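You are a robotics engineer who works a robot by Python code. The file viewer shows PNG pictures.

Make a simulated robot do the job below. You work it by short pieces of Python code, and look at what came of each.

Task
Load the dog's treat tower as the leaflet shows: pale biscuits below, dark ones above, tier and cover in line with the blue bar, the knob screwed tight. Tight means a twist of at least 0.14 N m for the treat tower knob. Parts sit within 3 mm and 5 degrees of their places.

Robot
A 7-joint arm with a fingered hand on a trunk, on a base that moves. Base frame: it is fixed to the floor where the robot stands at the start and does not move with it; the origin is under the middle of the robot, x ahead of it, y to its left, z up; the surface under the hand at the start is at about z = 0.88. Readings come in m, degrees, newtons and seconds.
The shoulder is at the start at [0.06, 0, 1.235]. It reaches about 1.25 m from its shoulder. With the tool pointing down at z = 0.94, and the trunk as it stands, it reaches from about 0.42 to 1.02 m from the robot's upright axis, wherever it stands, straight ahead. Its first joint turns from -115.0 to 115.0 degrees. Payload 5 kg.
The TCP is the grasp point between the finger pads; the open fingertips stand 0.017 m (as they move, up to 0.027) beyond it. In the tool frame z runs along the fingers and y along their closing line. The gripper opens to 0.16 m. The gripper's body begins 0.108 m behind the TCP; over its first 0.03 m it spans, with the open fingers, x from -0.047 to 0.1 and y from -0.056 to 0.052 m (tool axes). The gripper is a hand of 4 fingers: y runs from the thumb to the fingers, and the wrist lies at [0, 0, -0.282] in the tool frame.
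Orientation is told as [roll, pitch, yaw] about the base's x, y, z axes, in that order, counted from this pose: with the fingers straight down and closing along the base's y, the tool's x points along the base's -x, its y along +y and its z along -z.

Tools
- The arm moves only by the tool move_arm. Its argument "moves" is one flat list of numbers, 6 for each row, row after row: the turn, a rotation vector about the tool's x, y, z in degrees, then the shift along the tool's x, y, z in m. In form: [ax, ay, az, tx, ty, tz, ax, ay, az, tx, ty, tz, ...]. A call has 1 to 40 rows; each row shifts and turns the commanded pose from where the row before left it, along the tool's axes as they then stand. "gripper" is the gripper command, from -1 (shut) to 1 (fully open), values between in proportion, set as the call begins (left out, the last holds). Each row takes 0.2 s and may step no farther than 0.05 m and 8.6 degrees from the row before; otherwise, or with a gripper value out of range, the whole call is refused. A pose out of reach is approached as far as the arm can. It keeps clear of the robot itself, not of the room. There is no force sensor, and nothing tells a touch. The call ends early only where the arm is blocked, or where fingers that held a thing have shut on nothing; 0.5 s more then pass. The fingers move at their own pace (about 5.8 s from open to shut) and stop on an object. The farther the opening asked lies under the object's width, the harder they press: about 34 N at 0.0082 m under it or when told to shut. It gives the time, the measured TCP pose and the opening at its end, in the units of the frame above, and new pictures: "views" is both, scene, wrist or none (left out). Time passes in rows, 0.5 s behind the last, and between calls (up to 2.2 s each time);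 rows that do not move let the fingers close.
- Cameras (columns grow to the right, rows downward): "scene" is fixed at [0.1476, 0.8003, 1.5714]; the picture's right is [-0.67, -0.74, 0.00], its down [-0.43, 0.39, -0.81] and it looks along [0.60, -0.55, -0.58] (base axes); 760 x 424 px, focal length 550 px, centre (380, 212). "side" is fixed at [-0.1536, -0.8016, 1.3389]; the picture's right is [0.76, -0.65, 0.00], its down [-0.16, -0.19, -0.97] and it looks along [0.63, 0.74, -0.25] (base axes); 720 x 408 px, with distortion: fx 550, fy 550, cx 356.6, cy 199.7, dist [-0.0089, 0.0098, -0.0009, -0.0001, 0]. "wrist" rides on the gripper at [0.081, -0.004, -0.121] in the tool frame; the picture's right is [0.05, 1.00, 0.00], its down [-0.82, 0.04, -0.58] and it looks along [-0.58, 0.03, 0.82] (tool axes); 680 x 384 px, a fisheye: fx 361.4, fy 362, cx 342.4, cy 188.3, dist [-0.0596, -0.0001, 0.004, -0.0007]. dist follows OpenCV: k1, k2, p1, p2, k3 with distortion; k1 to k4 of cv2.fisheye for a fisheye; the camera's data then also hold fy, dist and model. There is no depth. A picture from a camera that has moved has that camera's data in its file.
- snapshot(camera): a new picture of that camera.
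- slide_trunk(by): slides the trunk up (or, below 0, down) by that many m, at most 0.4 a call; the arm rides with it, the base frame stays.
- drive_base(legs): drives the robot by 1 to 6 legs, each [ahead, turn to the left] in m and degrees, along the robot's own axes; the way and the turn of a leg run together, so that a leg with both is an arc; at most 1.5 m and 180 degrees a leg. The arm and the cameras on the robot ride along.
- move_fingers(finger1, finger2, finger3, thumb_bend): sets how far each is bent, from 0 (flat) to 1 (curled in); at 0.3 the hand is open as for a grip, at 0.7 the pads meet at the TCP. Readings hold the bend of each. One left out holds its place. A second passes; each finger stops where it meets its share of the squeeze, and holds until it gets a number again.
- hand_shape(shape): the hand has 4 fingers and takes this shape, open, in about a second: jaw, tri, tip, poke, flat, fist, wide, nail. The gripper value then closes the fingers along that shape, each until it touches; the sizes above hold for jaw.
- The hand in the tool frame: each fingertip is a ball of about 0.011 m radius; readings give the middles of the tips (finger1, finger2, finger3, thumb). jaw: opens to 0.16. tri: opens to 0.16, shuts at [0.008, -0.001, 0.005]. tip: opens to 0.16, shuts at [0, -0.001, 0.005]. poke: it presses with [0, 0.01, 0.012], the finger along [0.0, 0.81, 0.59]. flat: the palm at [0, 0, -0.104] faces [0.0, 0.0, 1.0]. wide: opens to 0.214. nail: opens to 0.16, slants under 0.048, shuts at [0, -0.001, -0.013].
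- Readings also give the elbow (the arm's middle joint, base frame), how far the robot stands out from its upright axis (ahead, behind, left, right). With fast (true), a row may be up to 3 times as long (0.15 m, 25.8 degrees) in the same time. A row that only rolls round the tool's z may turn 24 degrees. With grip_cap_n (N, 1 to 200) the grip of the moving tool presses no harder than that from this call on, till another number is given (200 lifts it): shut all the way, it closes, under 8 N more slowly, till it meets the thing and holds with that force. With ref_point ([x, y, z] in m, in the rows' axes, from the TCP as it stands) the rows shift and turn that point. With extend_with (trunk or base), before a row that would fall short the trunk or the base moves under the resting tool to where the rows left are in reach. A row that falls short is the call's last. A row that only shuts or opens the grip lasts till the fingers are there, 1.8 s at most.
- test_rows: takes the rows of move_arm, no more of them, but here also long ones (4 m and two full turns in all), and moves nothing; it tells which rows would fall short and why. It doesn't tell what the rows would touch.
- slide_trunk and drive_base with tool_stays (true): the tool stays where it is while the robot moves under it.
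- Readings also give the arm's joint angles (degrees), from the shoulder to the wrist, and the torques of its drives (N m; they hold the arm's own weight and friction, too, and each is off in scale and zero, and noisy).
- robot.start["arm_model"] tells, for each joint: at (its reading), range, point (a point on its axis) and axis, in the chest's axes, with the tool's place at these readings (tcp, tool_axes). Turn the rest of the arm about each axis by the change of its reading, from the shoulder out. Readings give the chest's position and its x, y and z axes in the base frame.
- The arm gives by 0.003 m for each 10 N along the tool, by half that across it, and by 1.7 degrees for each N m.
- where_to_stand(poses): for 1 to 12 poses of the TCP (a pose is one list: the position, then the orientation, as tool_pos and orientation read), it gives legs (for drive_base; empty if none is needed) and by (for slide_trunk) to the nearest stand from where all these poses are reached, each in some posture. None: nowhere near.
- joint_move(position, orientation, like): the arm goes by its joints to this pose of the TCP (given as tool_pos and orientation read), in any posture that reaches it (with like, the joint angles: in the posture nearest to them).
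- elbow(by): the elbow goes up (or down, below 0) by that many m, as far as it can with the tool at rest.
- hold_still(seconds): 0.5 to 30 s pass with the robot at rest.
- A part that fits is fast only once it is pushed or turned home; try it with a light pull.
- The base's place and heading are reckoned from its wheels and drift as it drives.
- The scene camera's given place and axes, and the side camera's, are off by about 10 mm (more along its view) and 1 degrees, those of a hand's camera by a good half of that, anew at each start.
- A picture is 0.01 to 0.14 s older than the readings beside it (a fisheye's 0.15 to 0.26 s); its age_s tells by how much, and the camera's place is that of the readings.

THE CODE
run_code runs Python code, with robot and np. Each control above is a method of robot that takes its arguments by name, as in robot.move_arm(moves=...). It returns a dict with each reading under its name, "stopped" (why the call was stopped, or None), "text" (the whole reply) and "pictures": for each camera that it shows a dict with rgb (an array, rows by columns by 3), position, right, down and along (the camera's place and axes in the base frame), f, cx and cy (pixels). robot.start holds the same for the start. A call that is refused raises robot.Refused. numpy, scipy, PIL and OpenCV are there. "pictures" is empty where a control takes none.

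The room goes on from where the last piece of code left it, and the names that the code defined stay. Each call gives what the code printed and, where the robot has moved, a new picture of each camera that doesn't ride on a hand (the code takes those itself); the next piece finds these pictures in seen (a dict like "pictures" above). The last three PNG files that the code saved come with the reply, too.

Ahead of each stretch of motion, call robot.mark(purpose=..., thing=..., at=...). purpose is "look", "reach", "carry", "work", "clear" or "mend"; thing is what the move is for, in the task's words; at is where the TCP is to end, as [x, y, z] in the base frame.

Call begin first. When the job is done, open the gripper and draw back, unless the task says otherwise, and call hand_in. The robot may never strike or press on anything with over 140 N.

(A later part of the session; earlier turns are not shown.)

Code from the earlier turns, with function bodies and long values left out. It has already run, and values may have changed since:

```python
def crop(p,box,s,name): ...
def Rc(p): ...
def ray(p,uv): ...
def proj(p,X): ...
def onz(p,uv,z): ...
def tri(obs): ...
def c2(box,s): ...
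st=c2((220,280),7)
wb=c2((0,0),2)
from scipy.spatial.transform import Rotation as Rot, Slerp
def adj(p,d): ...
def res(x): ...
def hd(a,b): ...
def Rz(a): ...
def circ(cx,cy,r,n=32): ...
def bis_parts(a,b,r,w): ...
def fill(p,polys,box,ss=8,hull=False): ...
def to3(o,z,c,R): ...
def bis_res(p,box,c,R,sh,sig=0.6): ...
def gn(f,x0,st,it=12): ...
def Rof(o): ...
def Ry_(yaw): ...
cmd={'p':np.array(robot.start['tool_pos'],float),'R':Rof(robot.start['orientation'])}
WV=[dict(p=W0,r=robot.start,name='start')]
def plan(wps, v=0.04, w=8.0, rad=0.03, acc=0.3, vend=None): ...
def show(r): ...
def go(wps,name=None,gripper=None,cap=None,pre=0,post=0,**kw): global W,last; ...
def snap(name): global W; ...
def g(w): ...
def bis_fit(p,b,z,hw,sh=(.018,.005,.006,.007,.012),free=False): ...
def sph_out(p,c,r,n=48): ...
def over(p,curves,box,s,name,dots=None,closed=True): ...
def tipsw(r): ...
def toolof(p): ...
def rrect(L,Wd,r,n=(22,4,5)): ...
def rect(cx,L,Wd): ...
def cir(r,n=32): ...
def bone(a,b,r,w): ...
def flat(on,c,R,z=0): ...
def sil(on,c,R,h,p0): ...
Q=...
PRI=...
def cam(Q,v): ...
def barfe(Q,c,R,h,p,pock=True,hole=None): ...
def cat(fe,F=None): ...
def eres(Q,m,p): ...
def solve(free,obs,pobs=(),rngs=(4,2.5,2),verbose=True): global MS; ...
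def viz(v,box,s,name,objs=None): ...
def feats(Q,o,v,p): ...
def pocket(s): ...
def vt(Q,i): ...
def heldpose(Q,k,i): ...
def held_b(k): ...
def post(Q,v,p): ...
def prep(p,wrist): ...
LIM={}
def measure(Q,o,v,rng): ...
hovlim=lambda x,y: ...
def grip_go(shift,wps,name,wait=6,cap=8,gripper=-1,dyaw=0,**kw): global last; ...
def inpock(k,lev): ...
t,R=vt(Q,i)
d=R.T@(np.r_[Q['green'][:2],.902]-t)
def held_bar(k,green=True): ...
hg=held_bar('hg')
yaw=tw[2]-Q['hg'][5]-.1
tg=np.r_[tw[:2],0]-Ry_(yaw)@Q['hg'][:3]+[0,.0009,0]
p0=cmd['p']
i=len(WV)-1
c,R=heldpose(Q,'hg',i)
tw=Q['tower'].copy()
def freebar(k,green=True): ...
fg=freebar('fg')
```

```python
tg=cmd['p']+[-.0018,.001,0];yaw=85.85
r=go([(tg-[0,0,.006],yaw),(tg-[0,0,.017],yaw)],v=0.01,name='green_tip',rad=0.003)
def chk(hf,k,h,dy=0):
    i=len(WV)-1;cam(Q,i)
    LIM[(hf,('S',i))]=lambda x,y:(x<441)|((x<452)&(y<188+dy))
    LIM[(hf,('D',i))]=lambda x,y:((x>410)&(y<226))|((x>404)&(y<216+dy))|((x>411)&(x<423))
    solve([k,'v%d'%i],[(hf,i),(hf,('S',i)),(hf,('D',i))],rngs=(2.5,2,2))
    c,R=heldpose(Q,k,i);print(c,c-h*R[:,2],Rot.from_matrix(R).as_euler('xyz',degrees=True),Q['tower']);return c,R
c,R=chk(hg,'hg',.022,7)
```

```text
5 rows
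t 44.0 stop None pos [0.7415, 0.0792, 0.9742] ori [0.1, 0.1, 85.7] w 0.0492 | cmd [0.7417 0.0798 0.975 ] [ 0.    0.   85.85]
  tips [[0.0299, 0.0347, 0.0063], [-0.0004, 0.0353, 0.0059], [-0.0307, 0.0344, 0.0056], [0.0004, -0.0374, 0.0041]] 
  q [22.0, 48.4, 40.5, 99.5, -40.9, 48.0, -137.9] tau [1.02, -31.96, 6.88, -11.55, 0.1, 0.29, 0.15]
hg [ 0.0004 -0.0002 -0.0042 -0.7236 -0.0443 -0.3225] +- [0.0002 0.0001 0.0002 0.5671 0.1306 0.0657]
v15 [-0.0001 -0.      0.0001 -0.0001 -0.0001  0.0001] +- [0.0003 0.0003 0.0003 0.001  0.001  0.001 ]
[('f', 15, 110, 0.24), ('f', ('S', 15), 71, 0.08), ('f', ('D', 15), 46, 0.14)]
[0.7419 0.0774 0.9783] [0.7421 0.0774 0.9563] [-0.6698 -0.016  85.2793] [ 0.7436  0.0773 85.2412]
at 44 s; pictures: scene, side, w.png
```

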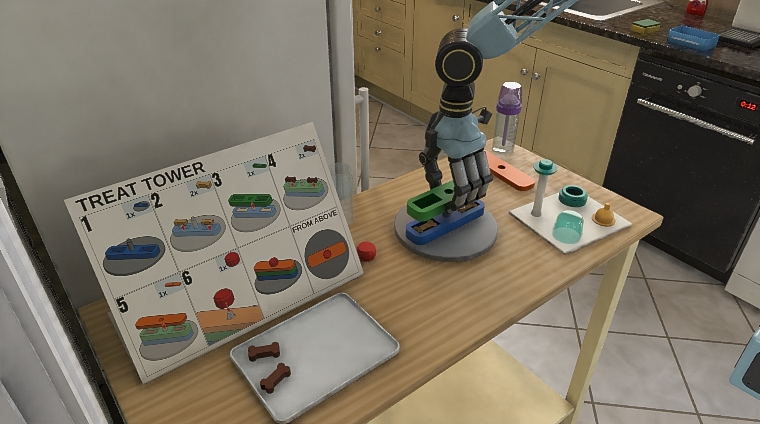

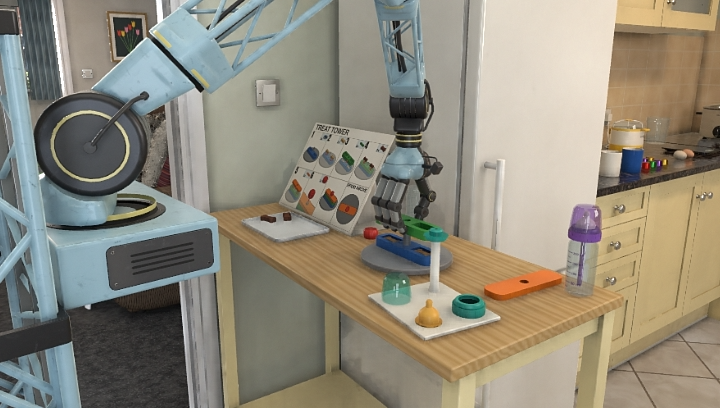

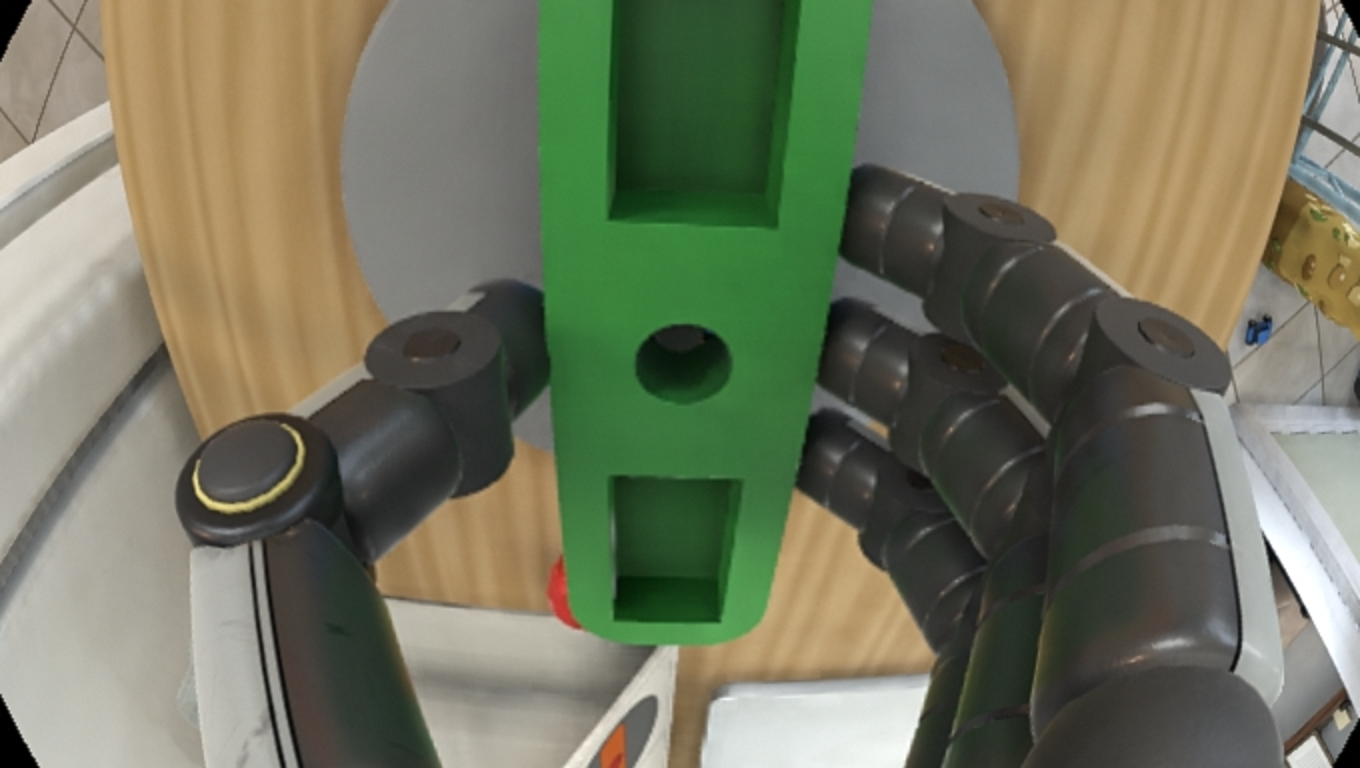

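```python
tg=cmd['p']+[.0011,0,0]
r=go([(tg-[0,0,.002],yaw),(tg-[0,0,.012],yaw)],v=0.008,name='green_mid',rad=0.001)
c,R=chk(hg,'hg',.022,12)
if abs(c[2]-.9665)<.0015 and r['joint torques'][3]<-9.5:
    r=go([(cmd['p']-[0,0,c[2]-.9398],yaw)],v=0.01,name='green_down',vend=.15)
    c,R=chk(hg,'hg',.022,22)
```

```text
5 rows
t 45.5 stop None pos [0.7441, 0.0776, 0.9632] ori [0.1, 0.1, 85.7] w 0.0492 | cmd [0.7428 0.0798 0.963 ] [ 0.    0.   85.85]
  tips [[0.0299, 0.0347, 0.0063], [-0.0004, 0.0353, 0.0059], [-0.0307, 0.0344, 0.0056], [0.0004, -0.0374, 0.0041]] 
  q [21.5, 49.4, 39.8, 99.2, -41.5, 47.3, -137.6] tau [-0.06, -31.44, 6.18, -12.14, 0.01, 0.14, 0.12]
hg [ 0.0005 -0.0001 -0.0043 -1.0259  0.0114 -0.295 ] +- [0.0002 0.0001 0.0002 0.5801 0.1355 0.066 ]
v16 [-0.0002  0.     -0.     -0.0001 -0.0002  0.0001] +- [0.0003 0.0003 0.0003 0.001  0.001  0.001 ]
[('f', 16, 104, 0.22), ('f', ('S', 16), 73, 0.13), ('f', ('D', 16), 43, 0.21)]
[0.7433 0.0777 0.9673] [0.7437 0.0777 0.9453] [-1.0143 -0.1263 85.358 ] [ 0.7436  0.0773 85.2412]
8 rows
t 47.3 stop None pos [0.7431, 0.0787, 0.9351] ori [0.1, 0.1, 85.7] w 0.0492 | cmd [0.7428 0.0798 0.9355] [ 0.    0.   85.85]
  tips [[0.0299, 0.0347, 0.0063], [-0.0004, 0.0353, 0.0059], [-0.0307, 0.0344, 0.0056], [0.0004, -0.0374, 0.0041]] 
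  q [20.5, 51.3, 38.3, 99.2, -42.9, 45.3, -136.6] tau [0.07, -30.32, 6.0, -10.45, 0.12, 0.33, 0.02]
hg [ 0.0006 -0.0003 -0.0043 -0.5842 -0.0029 -0.3188] +- [0.0002 0.0001 0.0002 0.5919 0.1385 0.0664]
v17 [ 0.     -0.0001  0.0002  0.0001  0.      0.    ] +- [0.0003 0.0004 0.0003 0.001  0.001  0.001 ]
[('f', 17, 102, 0.26), ('f', ('S', 17), 61, 0.13), ('f', ('D', 17), 27, 0.14)]
[0.7433 0.0782 0.9406] [0.7435 0.0782 0.9186] [-0.4306  0.0206 85.3174] [ 0.7436  0.0773 85.2412]
at 47 s; pictures: scene, side, w.png
```

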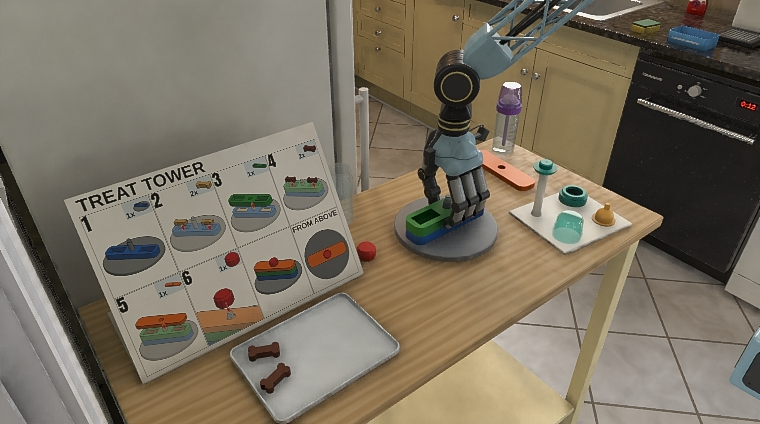

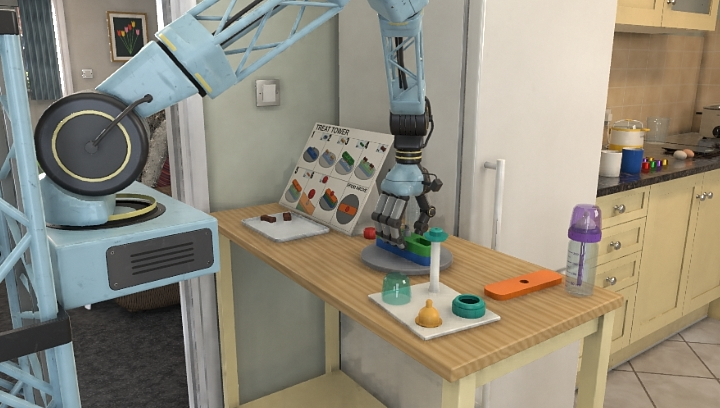

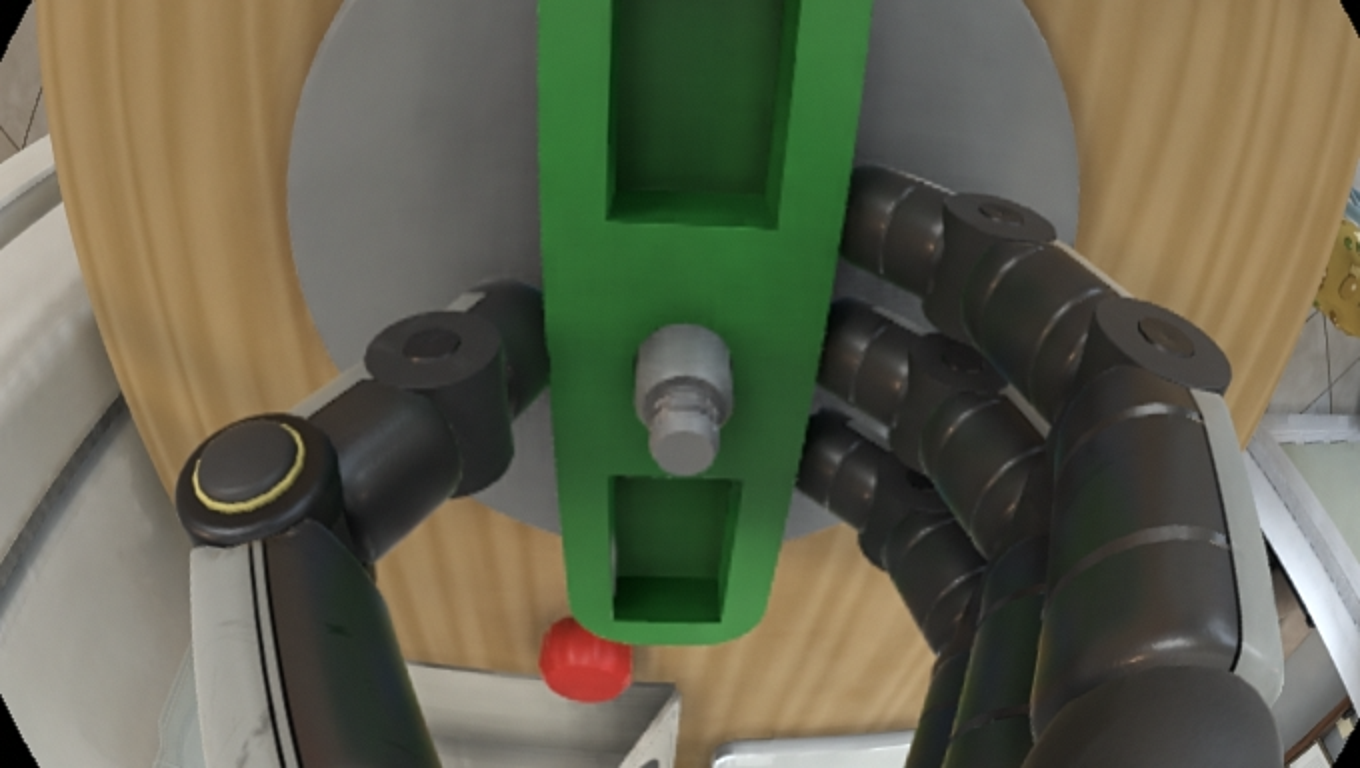

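```python
robot.mark(purpose='clear',thing='green tier',at=list(cmd['p']))
r=robot.hand_shape(shape='tip');show(r);last=r;snap('green_rel');crop(W,(0,0,680,384),2,'a.png')
b=Q['dark2'];tg=np.r_[b[:2],0.9018]+Ry_(b[2])@[0,.001,0]+[0,.0003,0]
robot.mark(purpose='reach',thing='first dark biscuit',at=list(tg))
p0=cmd['p']
wp=[([p0[0],p0[1],1.005],cmd['R']),([tg[0],tg[1],0.975],b[2]),(tg,b[2])]
print(len(plan(wp,vend=0.1,v=0.033)[0]))
r=go(wp,name='dark2_down',vend=0.1,v=0.033,gripper=g(0.034))
i=len(WV)-1;cam(Q,i)
solve(['dark2'],[('dark2',i)],rngs=(5,3,2));t,R=vt(Q,i);print(R.T@(np.r_[Q['dark2'][:2],Q['zb']]-t),t)
```

```text
t 48.2 stop None pos [0.7439, 0.0773, 0.9361] ori [0.1, 0.1, 85.7] w 0.1583 | cmd [0.7428 0.0798 0.9355] [ 0.    0.   85.85]
  tips [[0.0303, 0.1214, -0.0114], [0.0007, 0.0875, 0.0067], [-0.0298, 0.1203, -0.0111], [0.0001, -0.0894, 0.007]] 
  q [20.5, 51.4, 38.2, 99.2, -43.0, 45.2, -136.5] tau [0.59, -31.79, 6.12, -10.53, 0.07, 0.3, 0.18]
26
26 rows
t 53.7 stop None pos [0.6551, 0.5623, 0.9034] ori [-0.1, 0.0, 102.2] w 0.0335 | cmd [0.6528 0.5648 0.9018] [  0.    0.  102.5]
  tips [[0.03, 0.1246, -0.015], [-0.0004, 0.0283, 0.0068], [-0.0298, 0.1247, -0.0147], [0.0, -0.0291, 0.0039]] 
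  q [-21.1, 65.5, 40.7, 73.9, -45.2, 56.6, -122.6] tau [0.3, -36.36, 6.96, -11.34, 0.15, 0.3, 0.1]
dark2 [  0.6546   0.5641 102.5434] +- [0.0002 0.0002 0.5488]
[('dark2', 19, 25, 0.29)]
[-0.001  -0.0009  0.0046] [0.6538 0.563  0.9018]
at 54 s; pictures: scene, side, a.png, w.png
```

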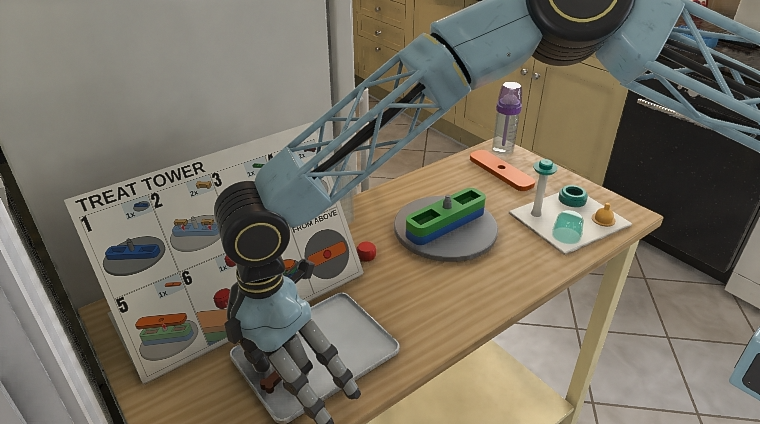

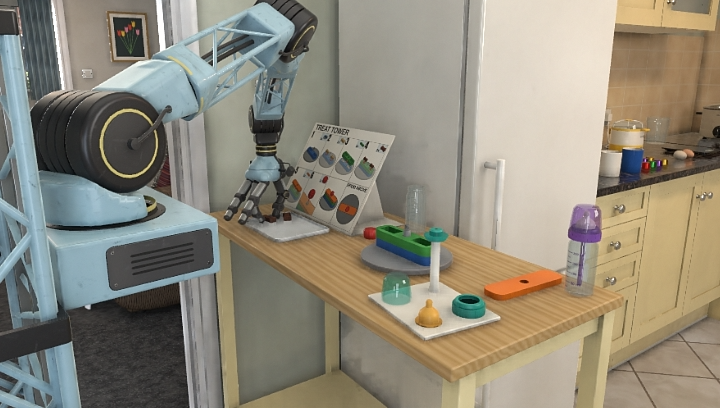

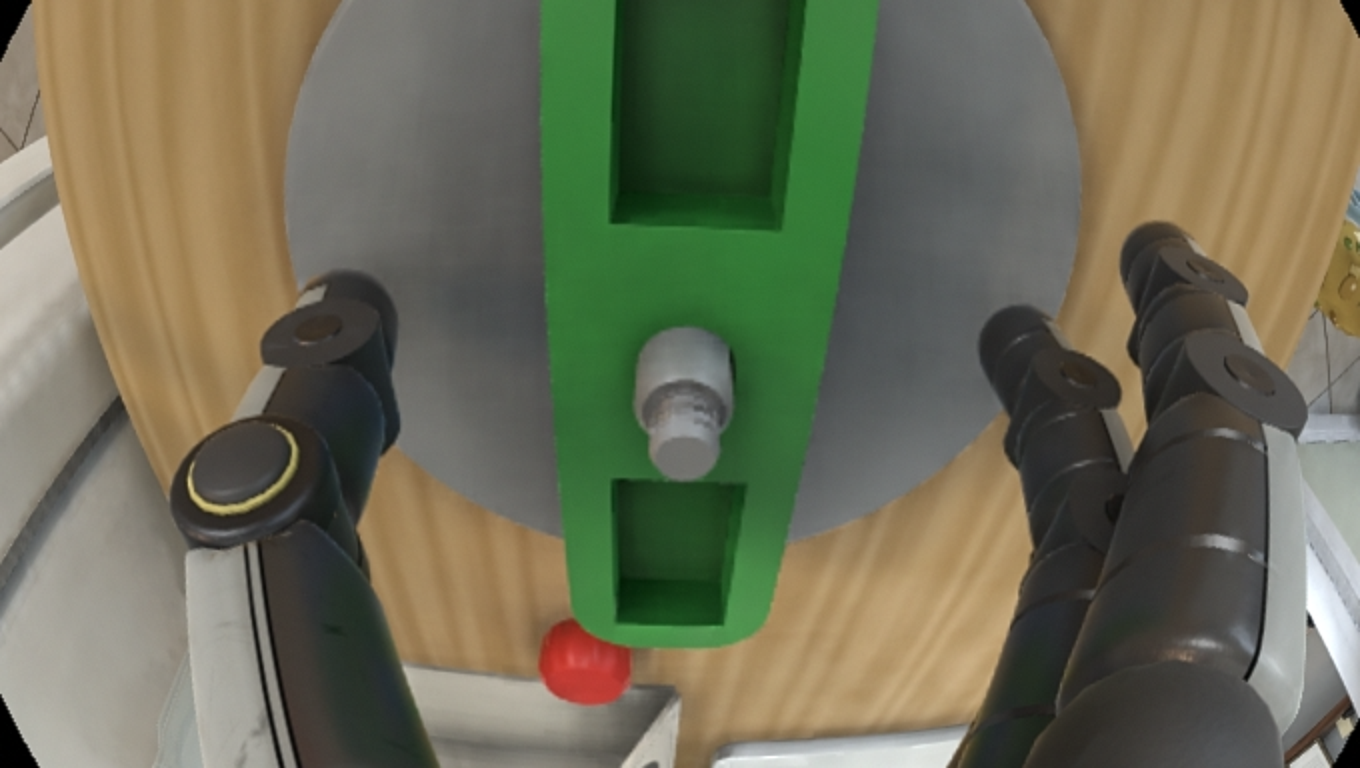

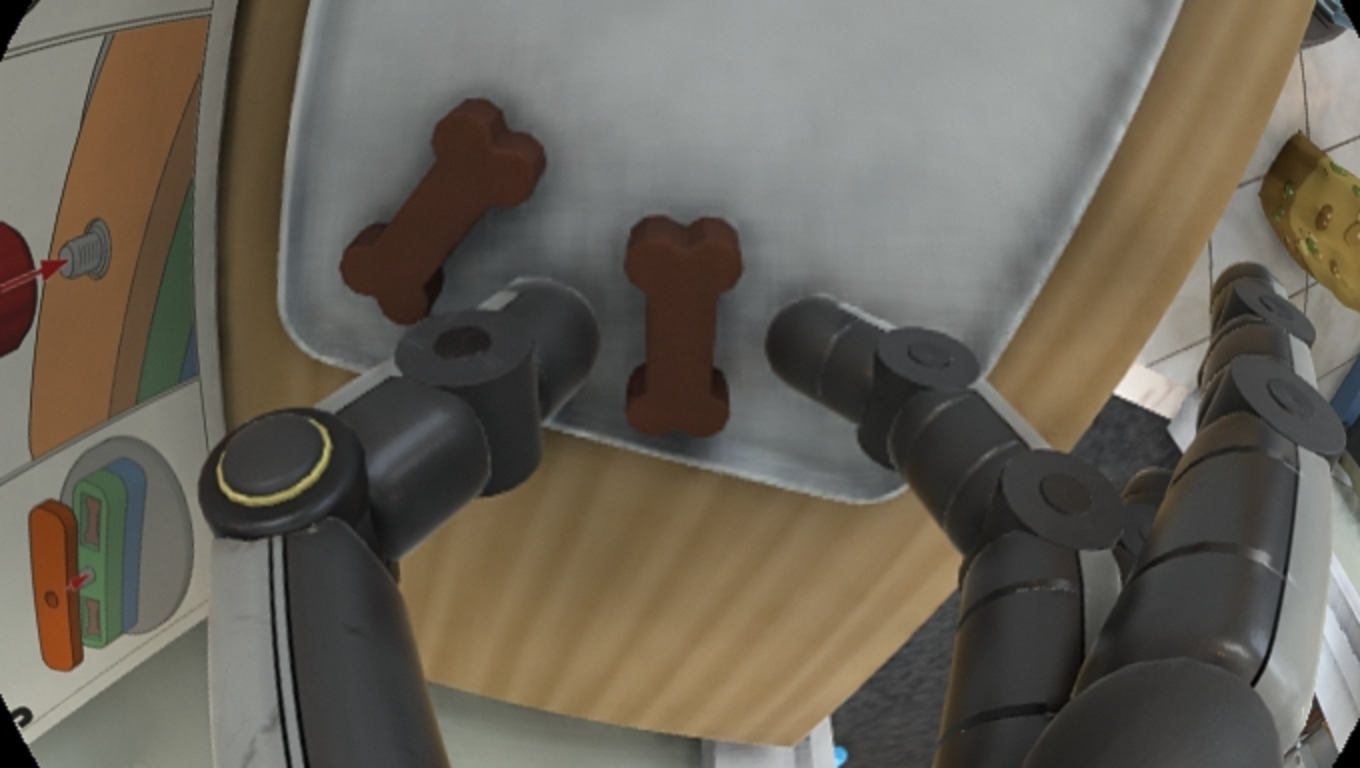

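```python
Q['gt']=Q['tower'].copy()
def gt(Q,v,p):
    h=Q['h'];c=np.r_[Q['gt'][:2],Q['zt'][0]+h[:3].sum()];return barfe(Q,c,Rz(Q['gt'][2]),h[2],p,True)
solve(['gt'],[(gt,18),(gt,('S',19)),(gt,('D',19))])
def gpocket(s): t=Q['gt'];return t[:2]+s*Q['pock'][0]*Rz(t[2])[:2,0]
pk=gpocket(1);ty=Q['gt'][2]
robot.mark(purpose='carry',thing='first dark biscuit',at=[pk[0],pk[1],0.9585])
r=grip_go([-.0005,0,0],lambda p,R:[([p[0],p[1],0.975],R),([pk[0]-.002,pk[1]+.005,1.012],ty),([pk[0]-.001,pk[1]+.0005,0.972],ty)],'dark2_hover',acc=0.2)
def hover_fit(k,s):
    i=len(WV)-1;cam(Q,i)
    Q[k]=np.array([0,-.001,.005,0,0,0]);PRI[k]=(Q[k].copy(),[.003,.002,.0007,2,2,3])
    LIM[(gt,i)]=lambda x,y:hovlim(x,y)|((y>225)&(x>290)&(x<395))
    solve([k,'v%d'%i],[(gt,i),(held_b(k),i)],rngs=(5,3,2))
    c,R=heldpose(Q,k,i);print(c,gpocket(s),vt(Q,i)[0],Rot.from_matrix(R).as_euler('xyz',degrees=True))
    viz(i,(240,20,440,340),4,'c.png',[gt,held_b(k),post]);return gpocket(s)-c[:2]
d=hover_fit('hd2',1);print(d)
```

```text
gt [ 0.7429  0.0781 85.3645] +- [0.0001 0.0001 0.0768]
[('f', 18, 96, 0.49), ('f', ('S', 19), 133, 0.16), ('f', ('D', 19), 125, 0.16)]
26
t 60.8 stop None pos [0.747, 0.1346, 0.9721] ori [-0.4, 0.0, 85.3] w 0.0102 | cmd [0.7466 0.1364 0.972 ] [ 0.    0.   85.36]
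  tips [[0.0299, 0.095, 0.0047], [-0.0002, 0.0151, 0.0058], [-0.0305, 0.1021, 0.0016], [0.0, -0.0182, 0.0043]] 
  q [16.9, 49.6, 40.4, 97.5, -41.4, 48.6, -133.2] tau [-0.12, -31.5, 6.84, -11.28, 0.13, 0.37, 0.08]
hd2 [-0.0008 -0.0007  0.0047 -0.8332  0.2487  0.6177] +- [0.0003 0.0002 0.0006 1.3293 0.9538 0.4647]
v20 [ 0.0006 -0.0001  0.0002  0.0001  0.0006  0.0002] +- [0.0002 0.0004 0.0004 0.001  0.0009 0.001 ]
[('f', 20, 23, 0.88), ('f', 20, 34, 0.15)]
[0.7475 0.1356 0.9675] [0.7476 0.1359] [0.7467 0.1349 0.9722] [-1.1389  0.3073 85.9177]
[0.0002 0.0003]
at 61 s; pictures: scene, side, w.png, c.png
```

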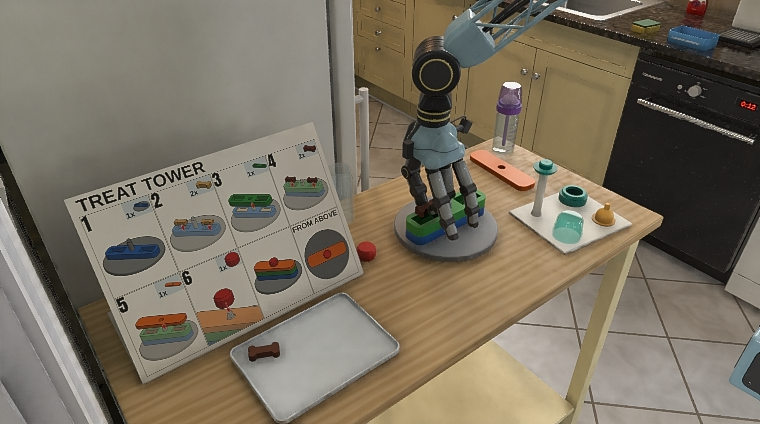

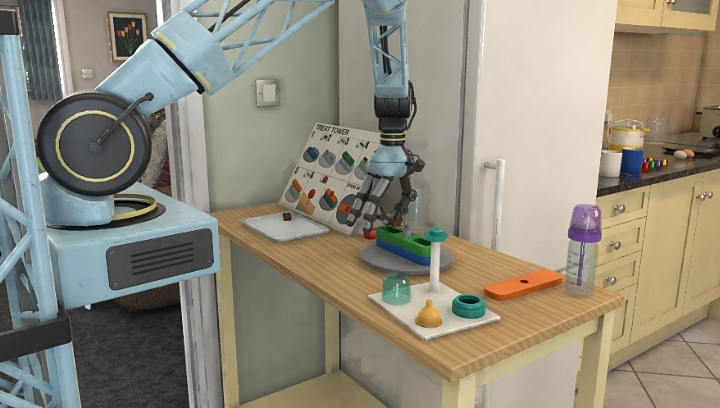

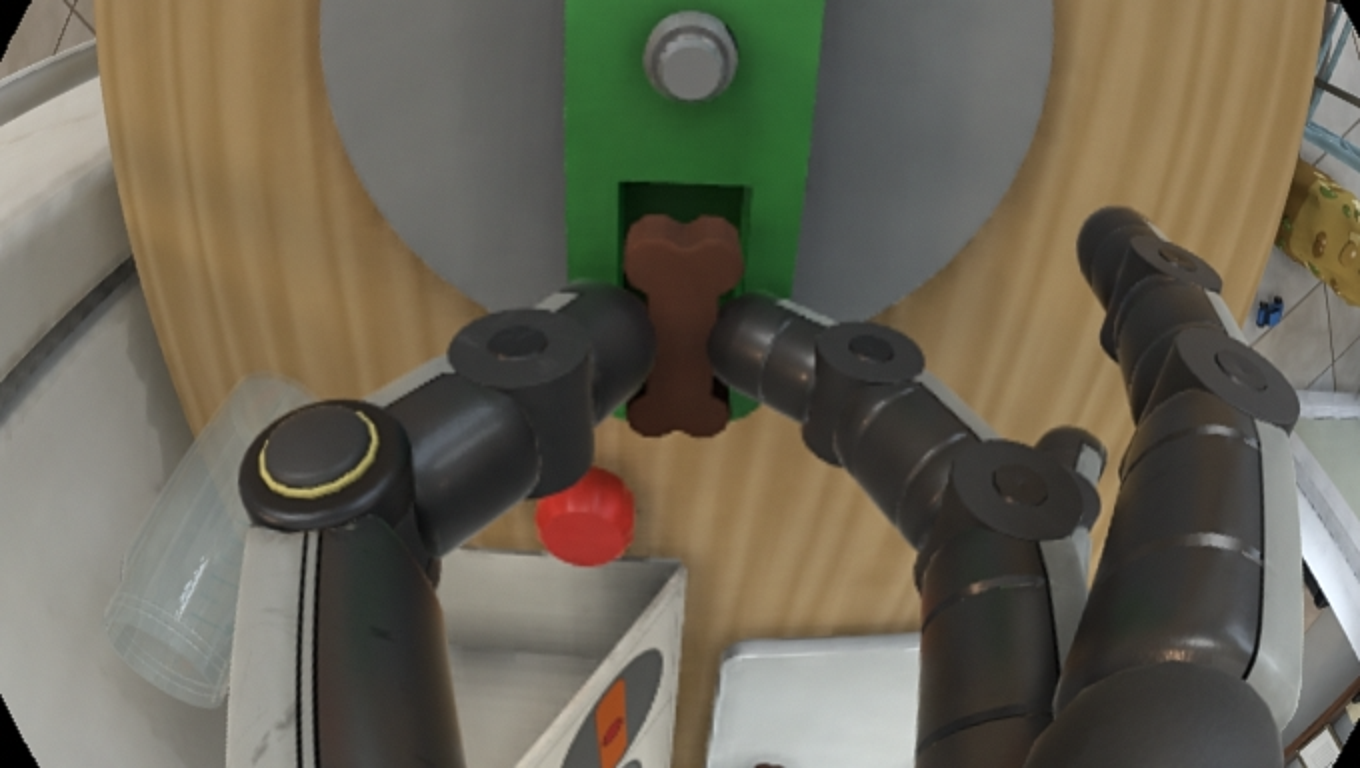

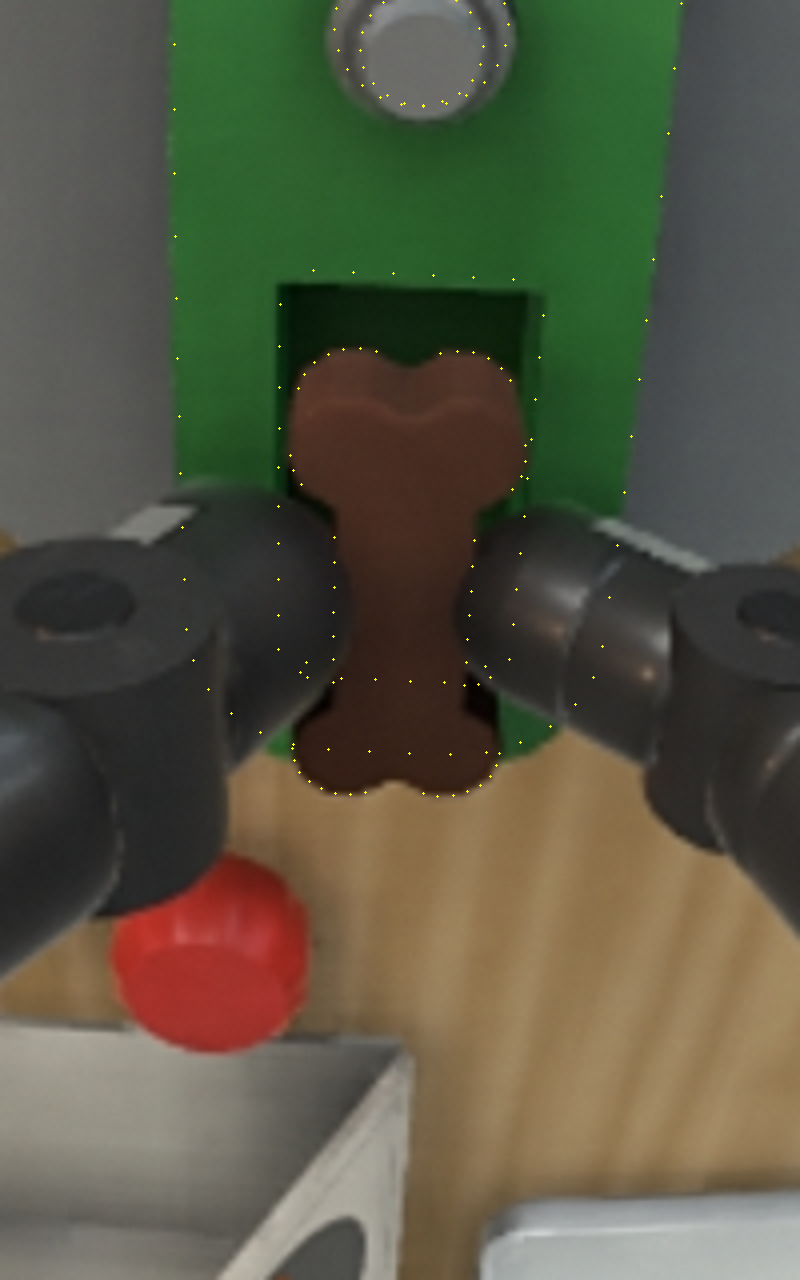

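```python
PRI['v20']=(0,[.002]*3+[.003]*3)
d=hover_fit('hd2',1);print(d)
assert np.abs(d).max()<.003
tg=cmd['p']+np.r_[d,0];tg[2]=.9592
robot.mark(purpose='carry',thing='first dark biscuit',at=list(tg))
r=go([(tg,84.9)],v=0.015,name='dark2_low')
robot.mark(purpose='clear',thing='first dark biscuit',at=list(tg))
r=go([],gripper=g(0.034),post=1,name='dark2_rel')
```

```text
hd2 [-0.0008 -0.0007  0.0047 -0.8332  0.2486  0.6177] +- [0.0003 0.0002 0.0006 1.3293 0.9538 0.4647]
v20 [ 0.001  -0.0017  0.001   0.0005  0.0005 -0.    ] +- [0.0005 0.0005 0.0006 0.0029 0.0028 0.0027]
[('f', 20, 28, 0.11), ('f', 20, 34, 0.15)]
[0.7471 0.1348 0.9659] [0.7476 0.1359] [0.7463 0.134  0.9706] [-1.1521  0.3285 85.9217]
[0.0005 0.0012]
4 rows
t 61.8 stop None pos [0.7472, 0.1357, 0.9595] ori [-0.2, 0.0, 84.7] w 0.0102 | cmd [0.7471 0.1376 0.9592] [ 0.   0.  84.9]
  tips [[0.0299, 0.095, 0.0047], [-0.0002, 0.0151, 0.0058], [-0.0305, 0.1021, 0.0016], [0.0, -0.0182, 0.0043]] 
  q [16.3, 50.6, 39.7, 97.3, -41.9, 47.7, -132.3] tau [0.24, -31.74, 6.27, -11.08, 0.05, 0.34, 0.11]
1 rows
t 63.5 stop None pos [0.7475, 0.1357, 0.9594] ori [-0.2, 0.0, 84.7] w 0.0342 | cmd [0.7471 0.1376 0.9592] [ 0.   0.  84.9]
  tips [[0.0302, 0.125, -0.0152], [-0.0003, 0.0291, 0.0064], [-0.0296, 0.1239, -0.0145], [-0.0002, -0.03, 0.0033]] 
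  q [16.3, 50.6, 39.7, 97.3, -41.9, 47.7, -132.3] tau [0.54, -31.14, 6.28, -11.34, 0.1, 0.27, 0.11]
at 64 s; pictures: scene, side, c.png, w.png
```

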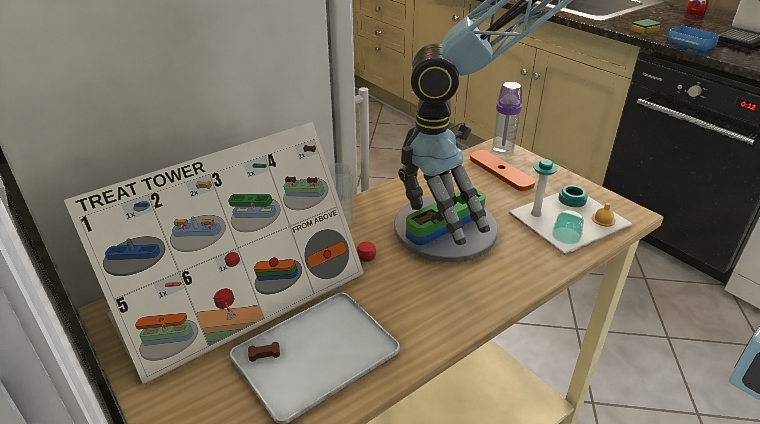

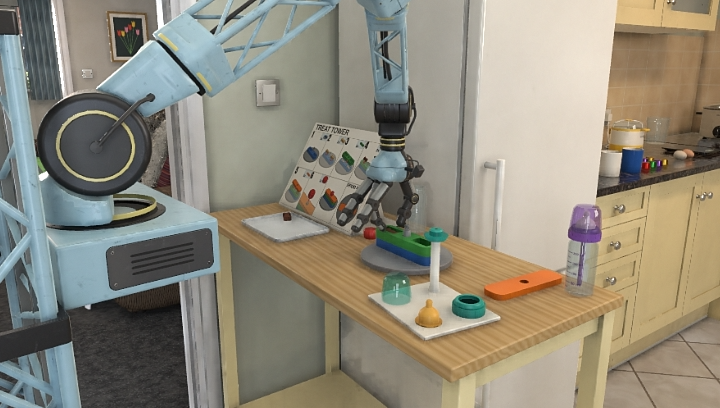

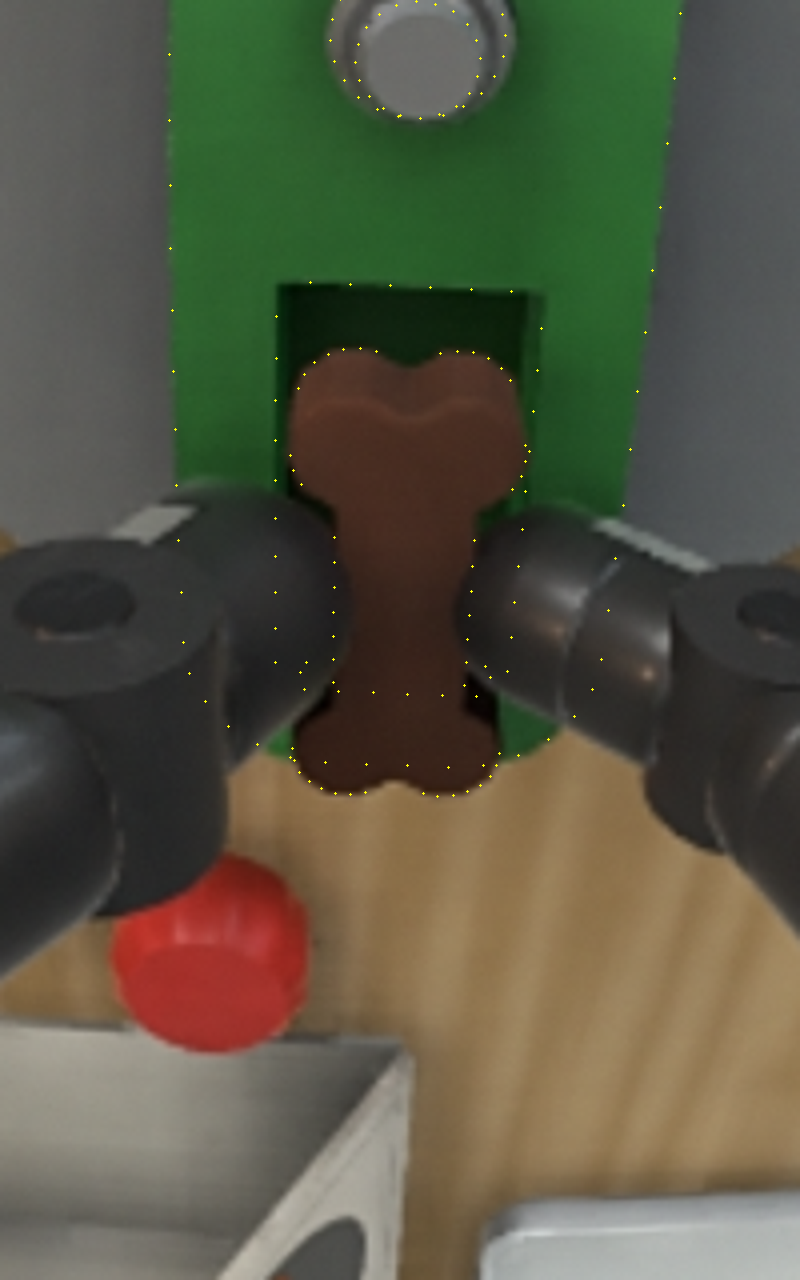

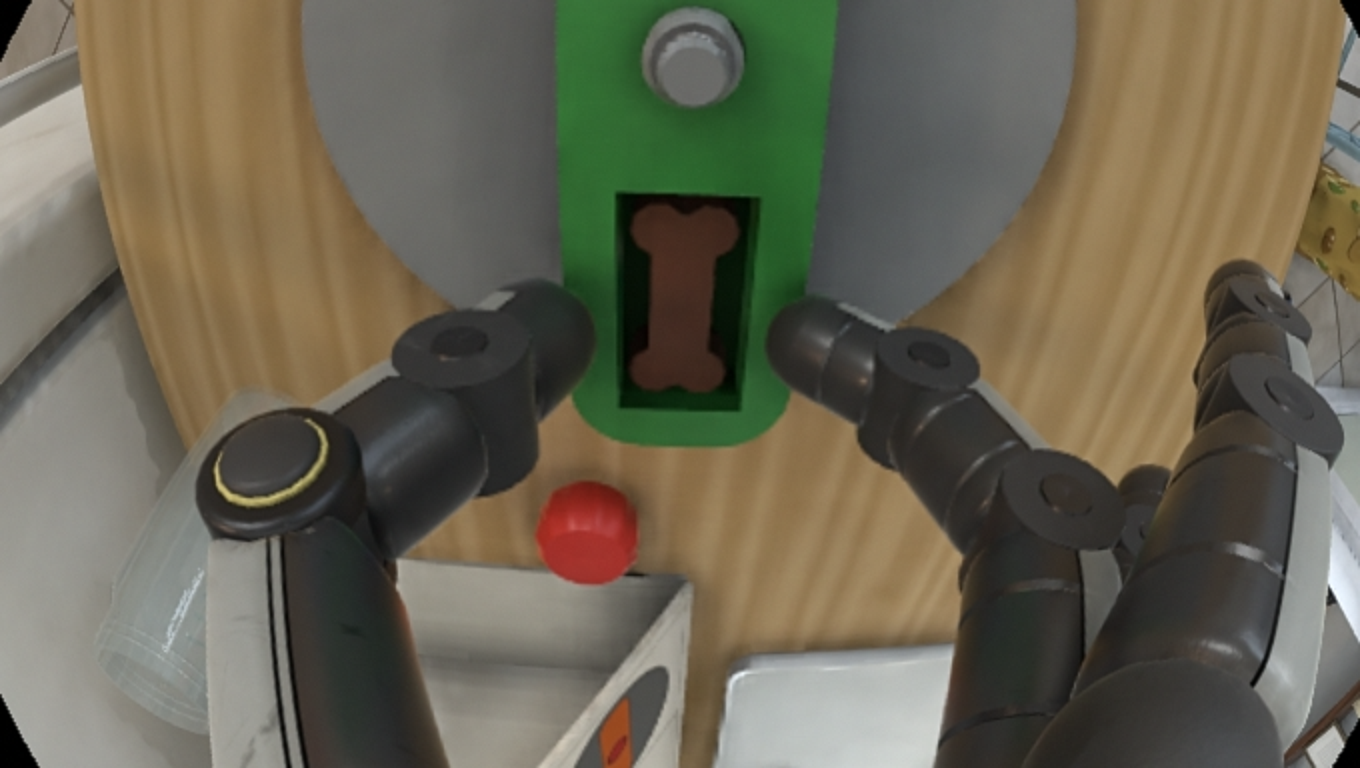

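```python
rim=onz(cam(Q,19),[wb(303,30),wb(291,150),wb(285,280)],0.892);print(rim)
b=Q['dark1'];tg=np.r_[b[:2],0.9018]+Ry_(b[2])@[0,.001,0]+[0,.0007,0]
th=tg+Ry_(b[2])@[0,-.028,.004];print(th,np.interp(th[1],rim[:,1],rim[:,0])-th[0]-.013)
assert np.interp(th[1],rim[:,1],rim[:,0])-th[0]-.013>.002
robot.mark(purpose='reach',thing='second dark biscuit',at=list(tg))
p0=cmd['p']
r=go([([p0[0],p0[1],1.005],cmd['R']),([tg[0]-.003,tg[1],0.98],b[2]),(tg,b[2])],name='dark1_down',vend=0.15,gripper=g(0.030))
i=len(WV)-1;cam(Q,i)
solve(['dark1'],[('dark1',i)],rngs=(5,3,2));t,R=vt(Q,i);print(R.T@(np.r_[Q['dark1'][:2],Q['zb']]-t),t)
```

```text
[[0.7455 0.513  0.892 ]
 [0.7459 0.5396 0.892 ]
 [0.7473 0.5721 0.892 ]]
[0.7335 0.5371 0.8978] -0.0005991127533224606
Traceback (most recent call last):
  File "code31", line 5, in <module>
    assert np.interp(th[1],rim[:,1],rim[:,0])-th[0]-.013>.002
           ^^^^^^^^^^^^^^^^^^^^^^^^^^^^^^^^^^^^^^^^^^^^^^^^^^
AssertionError
at 64 s; pictures: none, as the robot has not moved
```

```python
crop(WV[19]['p'],(110,20,300,200),6,'a.png')
p19=cam(Q,19);pS=cam(Q,'S');p2=cam(Q,2)
for z in(.886,.888,.890,.892,.894):
    a=onz(p19,[wb(306,30),wb(293,150),wb(283,280)],z);bb=onz(pS,[st(760,135),st(450,290),st(150,448)],z);c=onz(p2,[wb(292,130),wb(310,250),wb(335,370)],z)
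    print(z,[round(np.polyval(np.polyfit(q[:,1],q[:,0],1),.537),4) for q in(a,bb,c)])
crop(WV[21]['D'],(350,150,440,240),10,'b.png')
```

```text
0.886 [np.float64(0.7489), np.float64(0.7512), np.float64(0.7526)]
0.888 [np.float64(0.7478), np.float64(0.7494), np.float64(0.7513)]
0.89 [np.float64(0.7468), np.float64(0.7476), np.float64(0.7501)]
0.892 [np.float64(0.7458), np.float64(0.7458), np.float64(0.7489)]
0.894 [np.float64(0.7447), np.float64(0.744), np.float64(0.7477)]
at 64 s; pictures: a.png, b.png
```

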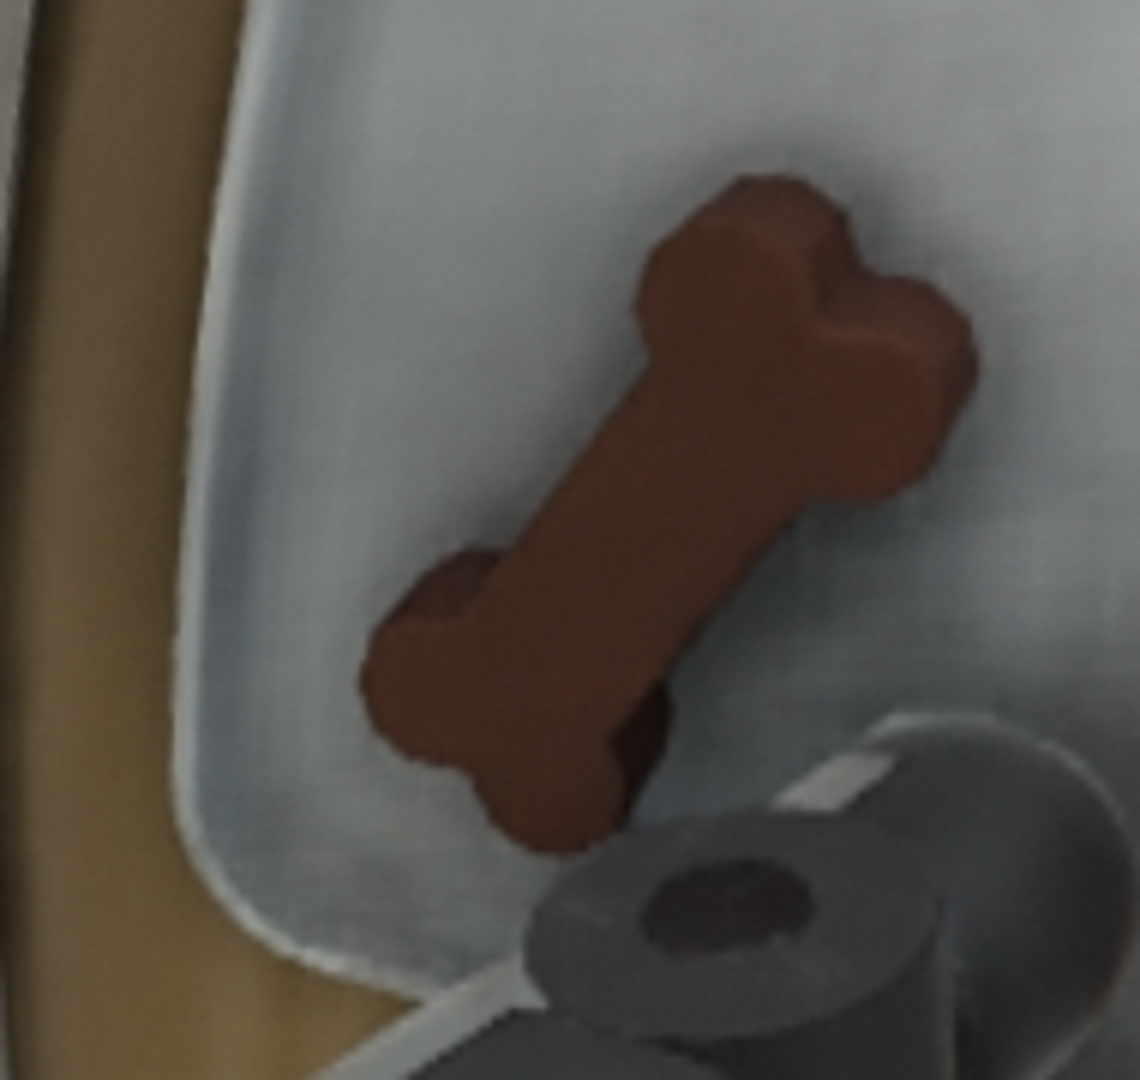

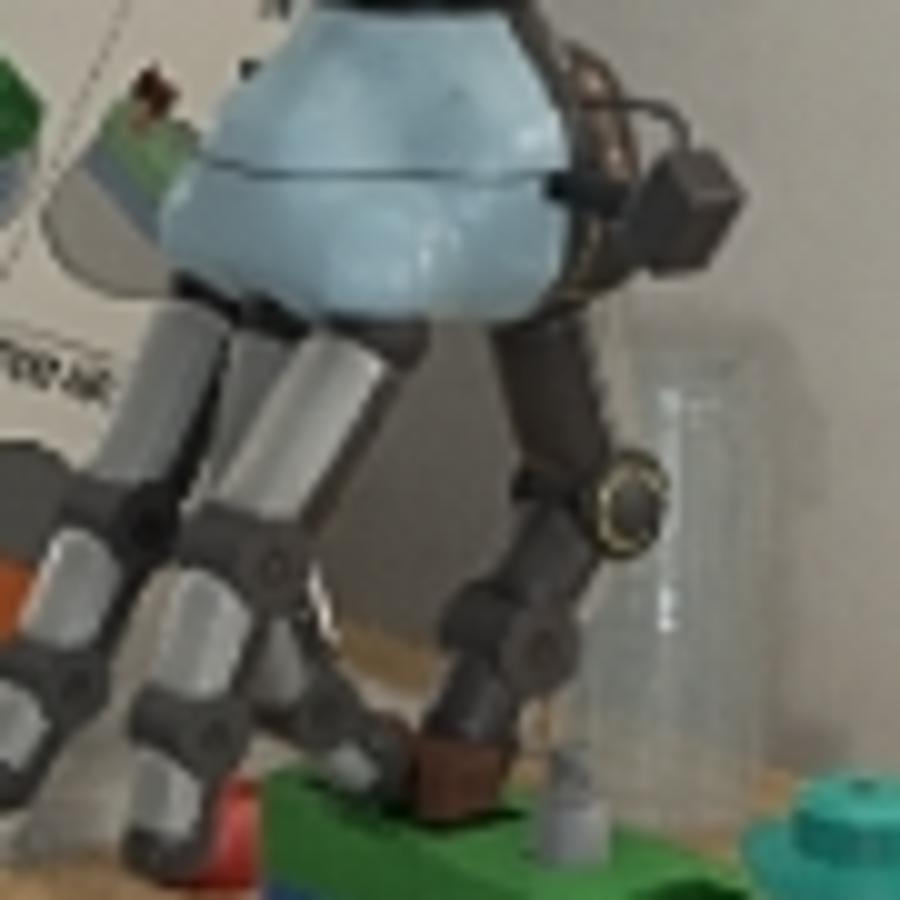

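```python
b=Q['dark1'];tg=np.r_[b[:2],0.9018]+Ry_(b[2])@[0,.002,0]+[-.0005,.001,0]
robot.mark(purpose='reach',thing='second dark biscuit',at=list(tg))
p0=cmd['p']
r=go([([p0[0],p0[1],1.005],cmd['R']),([tg[0]-.003,tg[1],0.98],b[2]),([tg[0],tg[1],.916],b[2])],name='dark1_above',vend=0.2,gripper=g(0.024))
i=len(WV)-1;cam(Q,i)
solve(['dark1'],[('dark1',i)],rngs=(5,3,2));t,R=vt(Q,i);d=R.T@(np.r_[Q['dark1'][:2],Q['zb']]-t);print(d,t)
```

```text
18 rows
t 67.6 stop None pos [0.71, 0.5486, 0.9146] ori [0.0, 0.0, 59.9] w 0.0237 | cmd [0.7079 0.5519 0.916 ] [ 0.    0.   60.04]
  tips [[0.03, 0.1221, -0.0117], [-0.0007, 0.0216, 0.0063], [-0.03, 0.1253, -0.015], [-0.0005, -0.0244, 0.0039]] 
  q [-23.5, 65.2, 33.1, 66.3, -35.7, 58.1, -90.3] tau [-0.46, -39.82, 6.11, -12.99, 0.28, 0.24, 0.18]
dark1 [ 0.7119  0.55   59.8624] +- [0.0002 0.0002 0.6194]
[('dark1', 23, 23, 0.16)]
[-0.0001 -0.0014  0.0177] [0.7107 0.5506 0.9149]
at 68 s; pictures: scene, side, w.png
```

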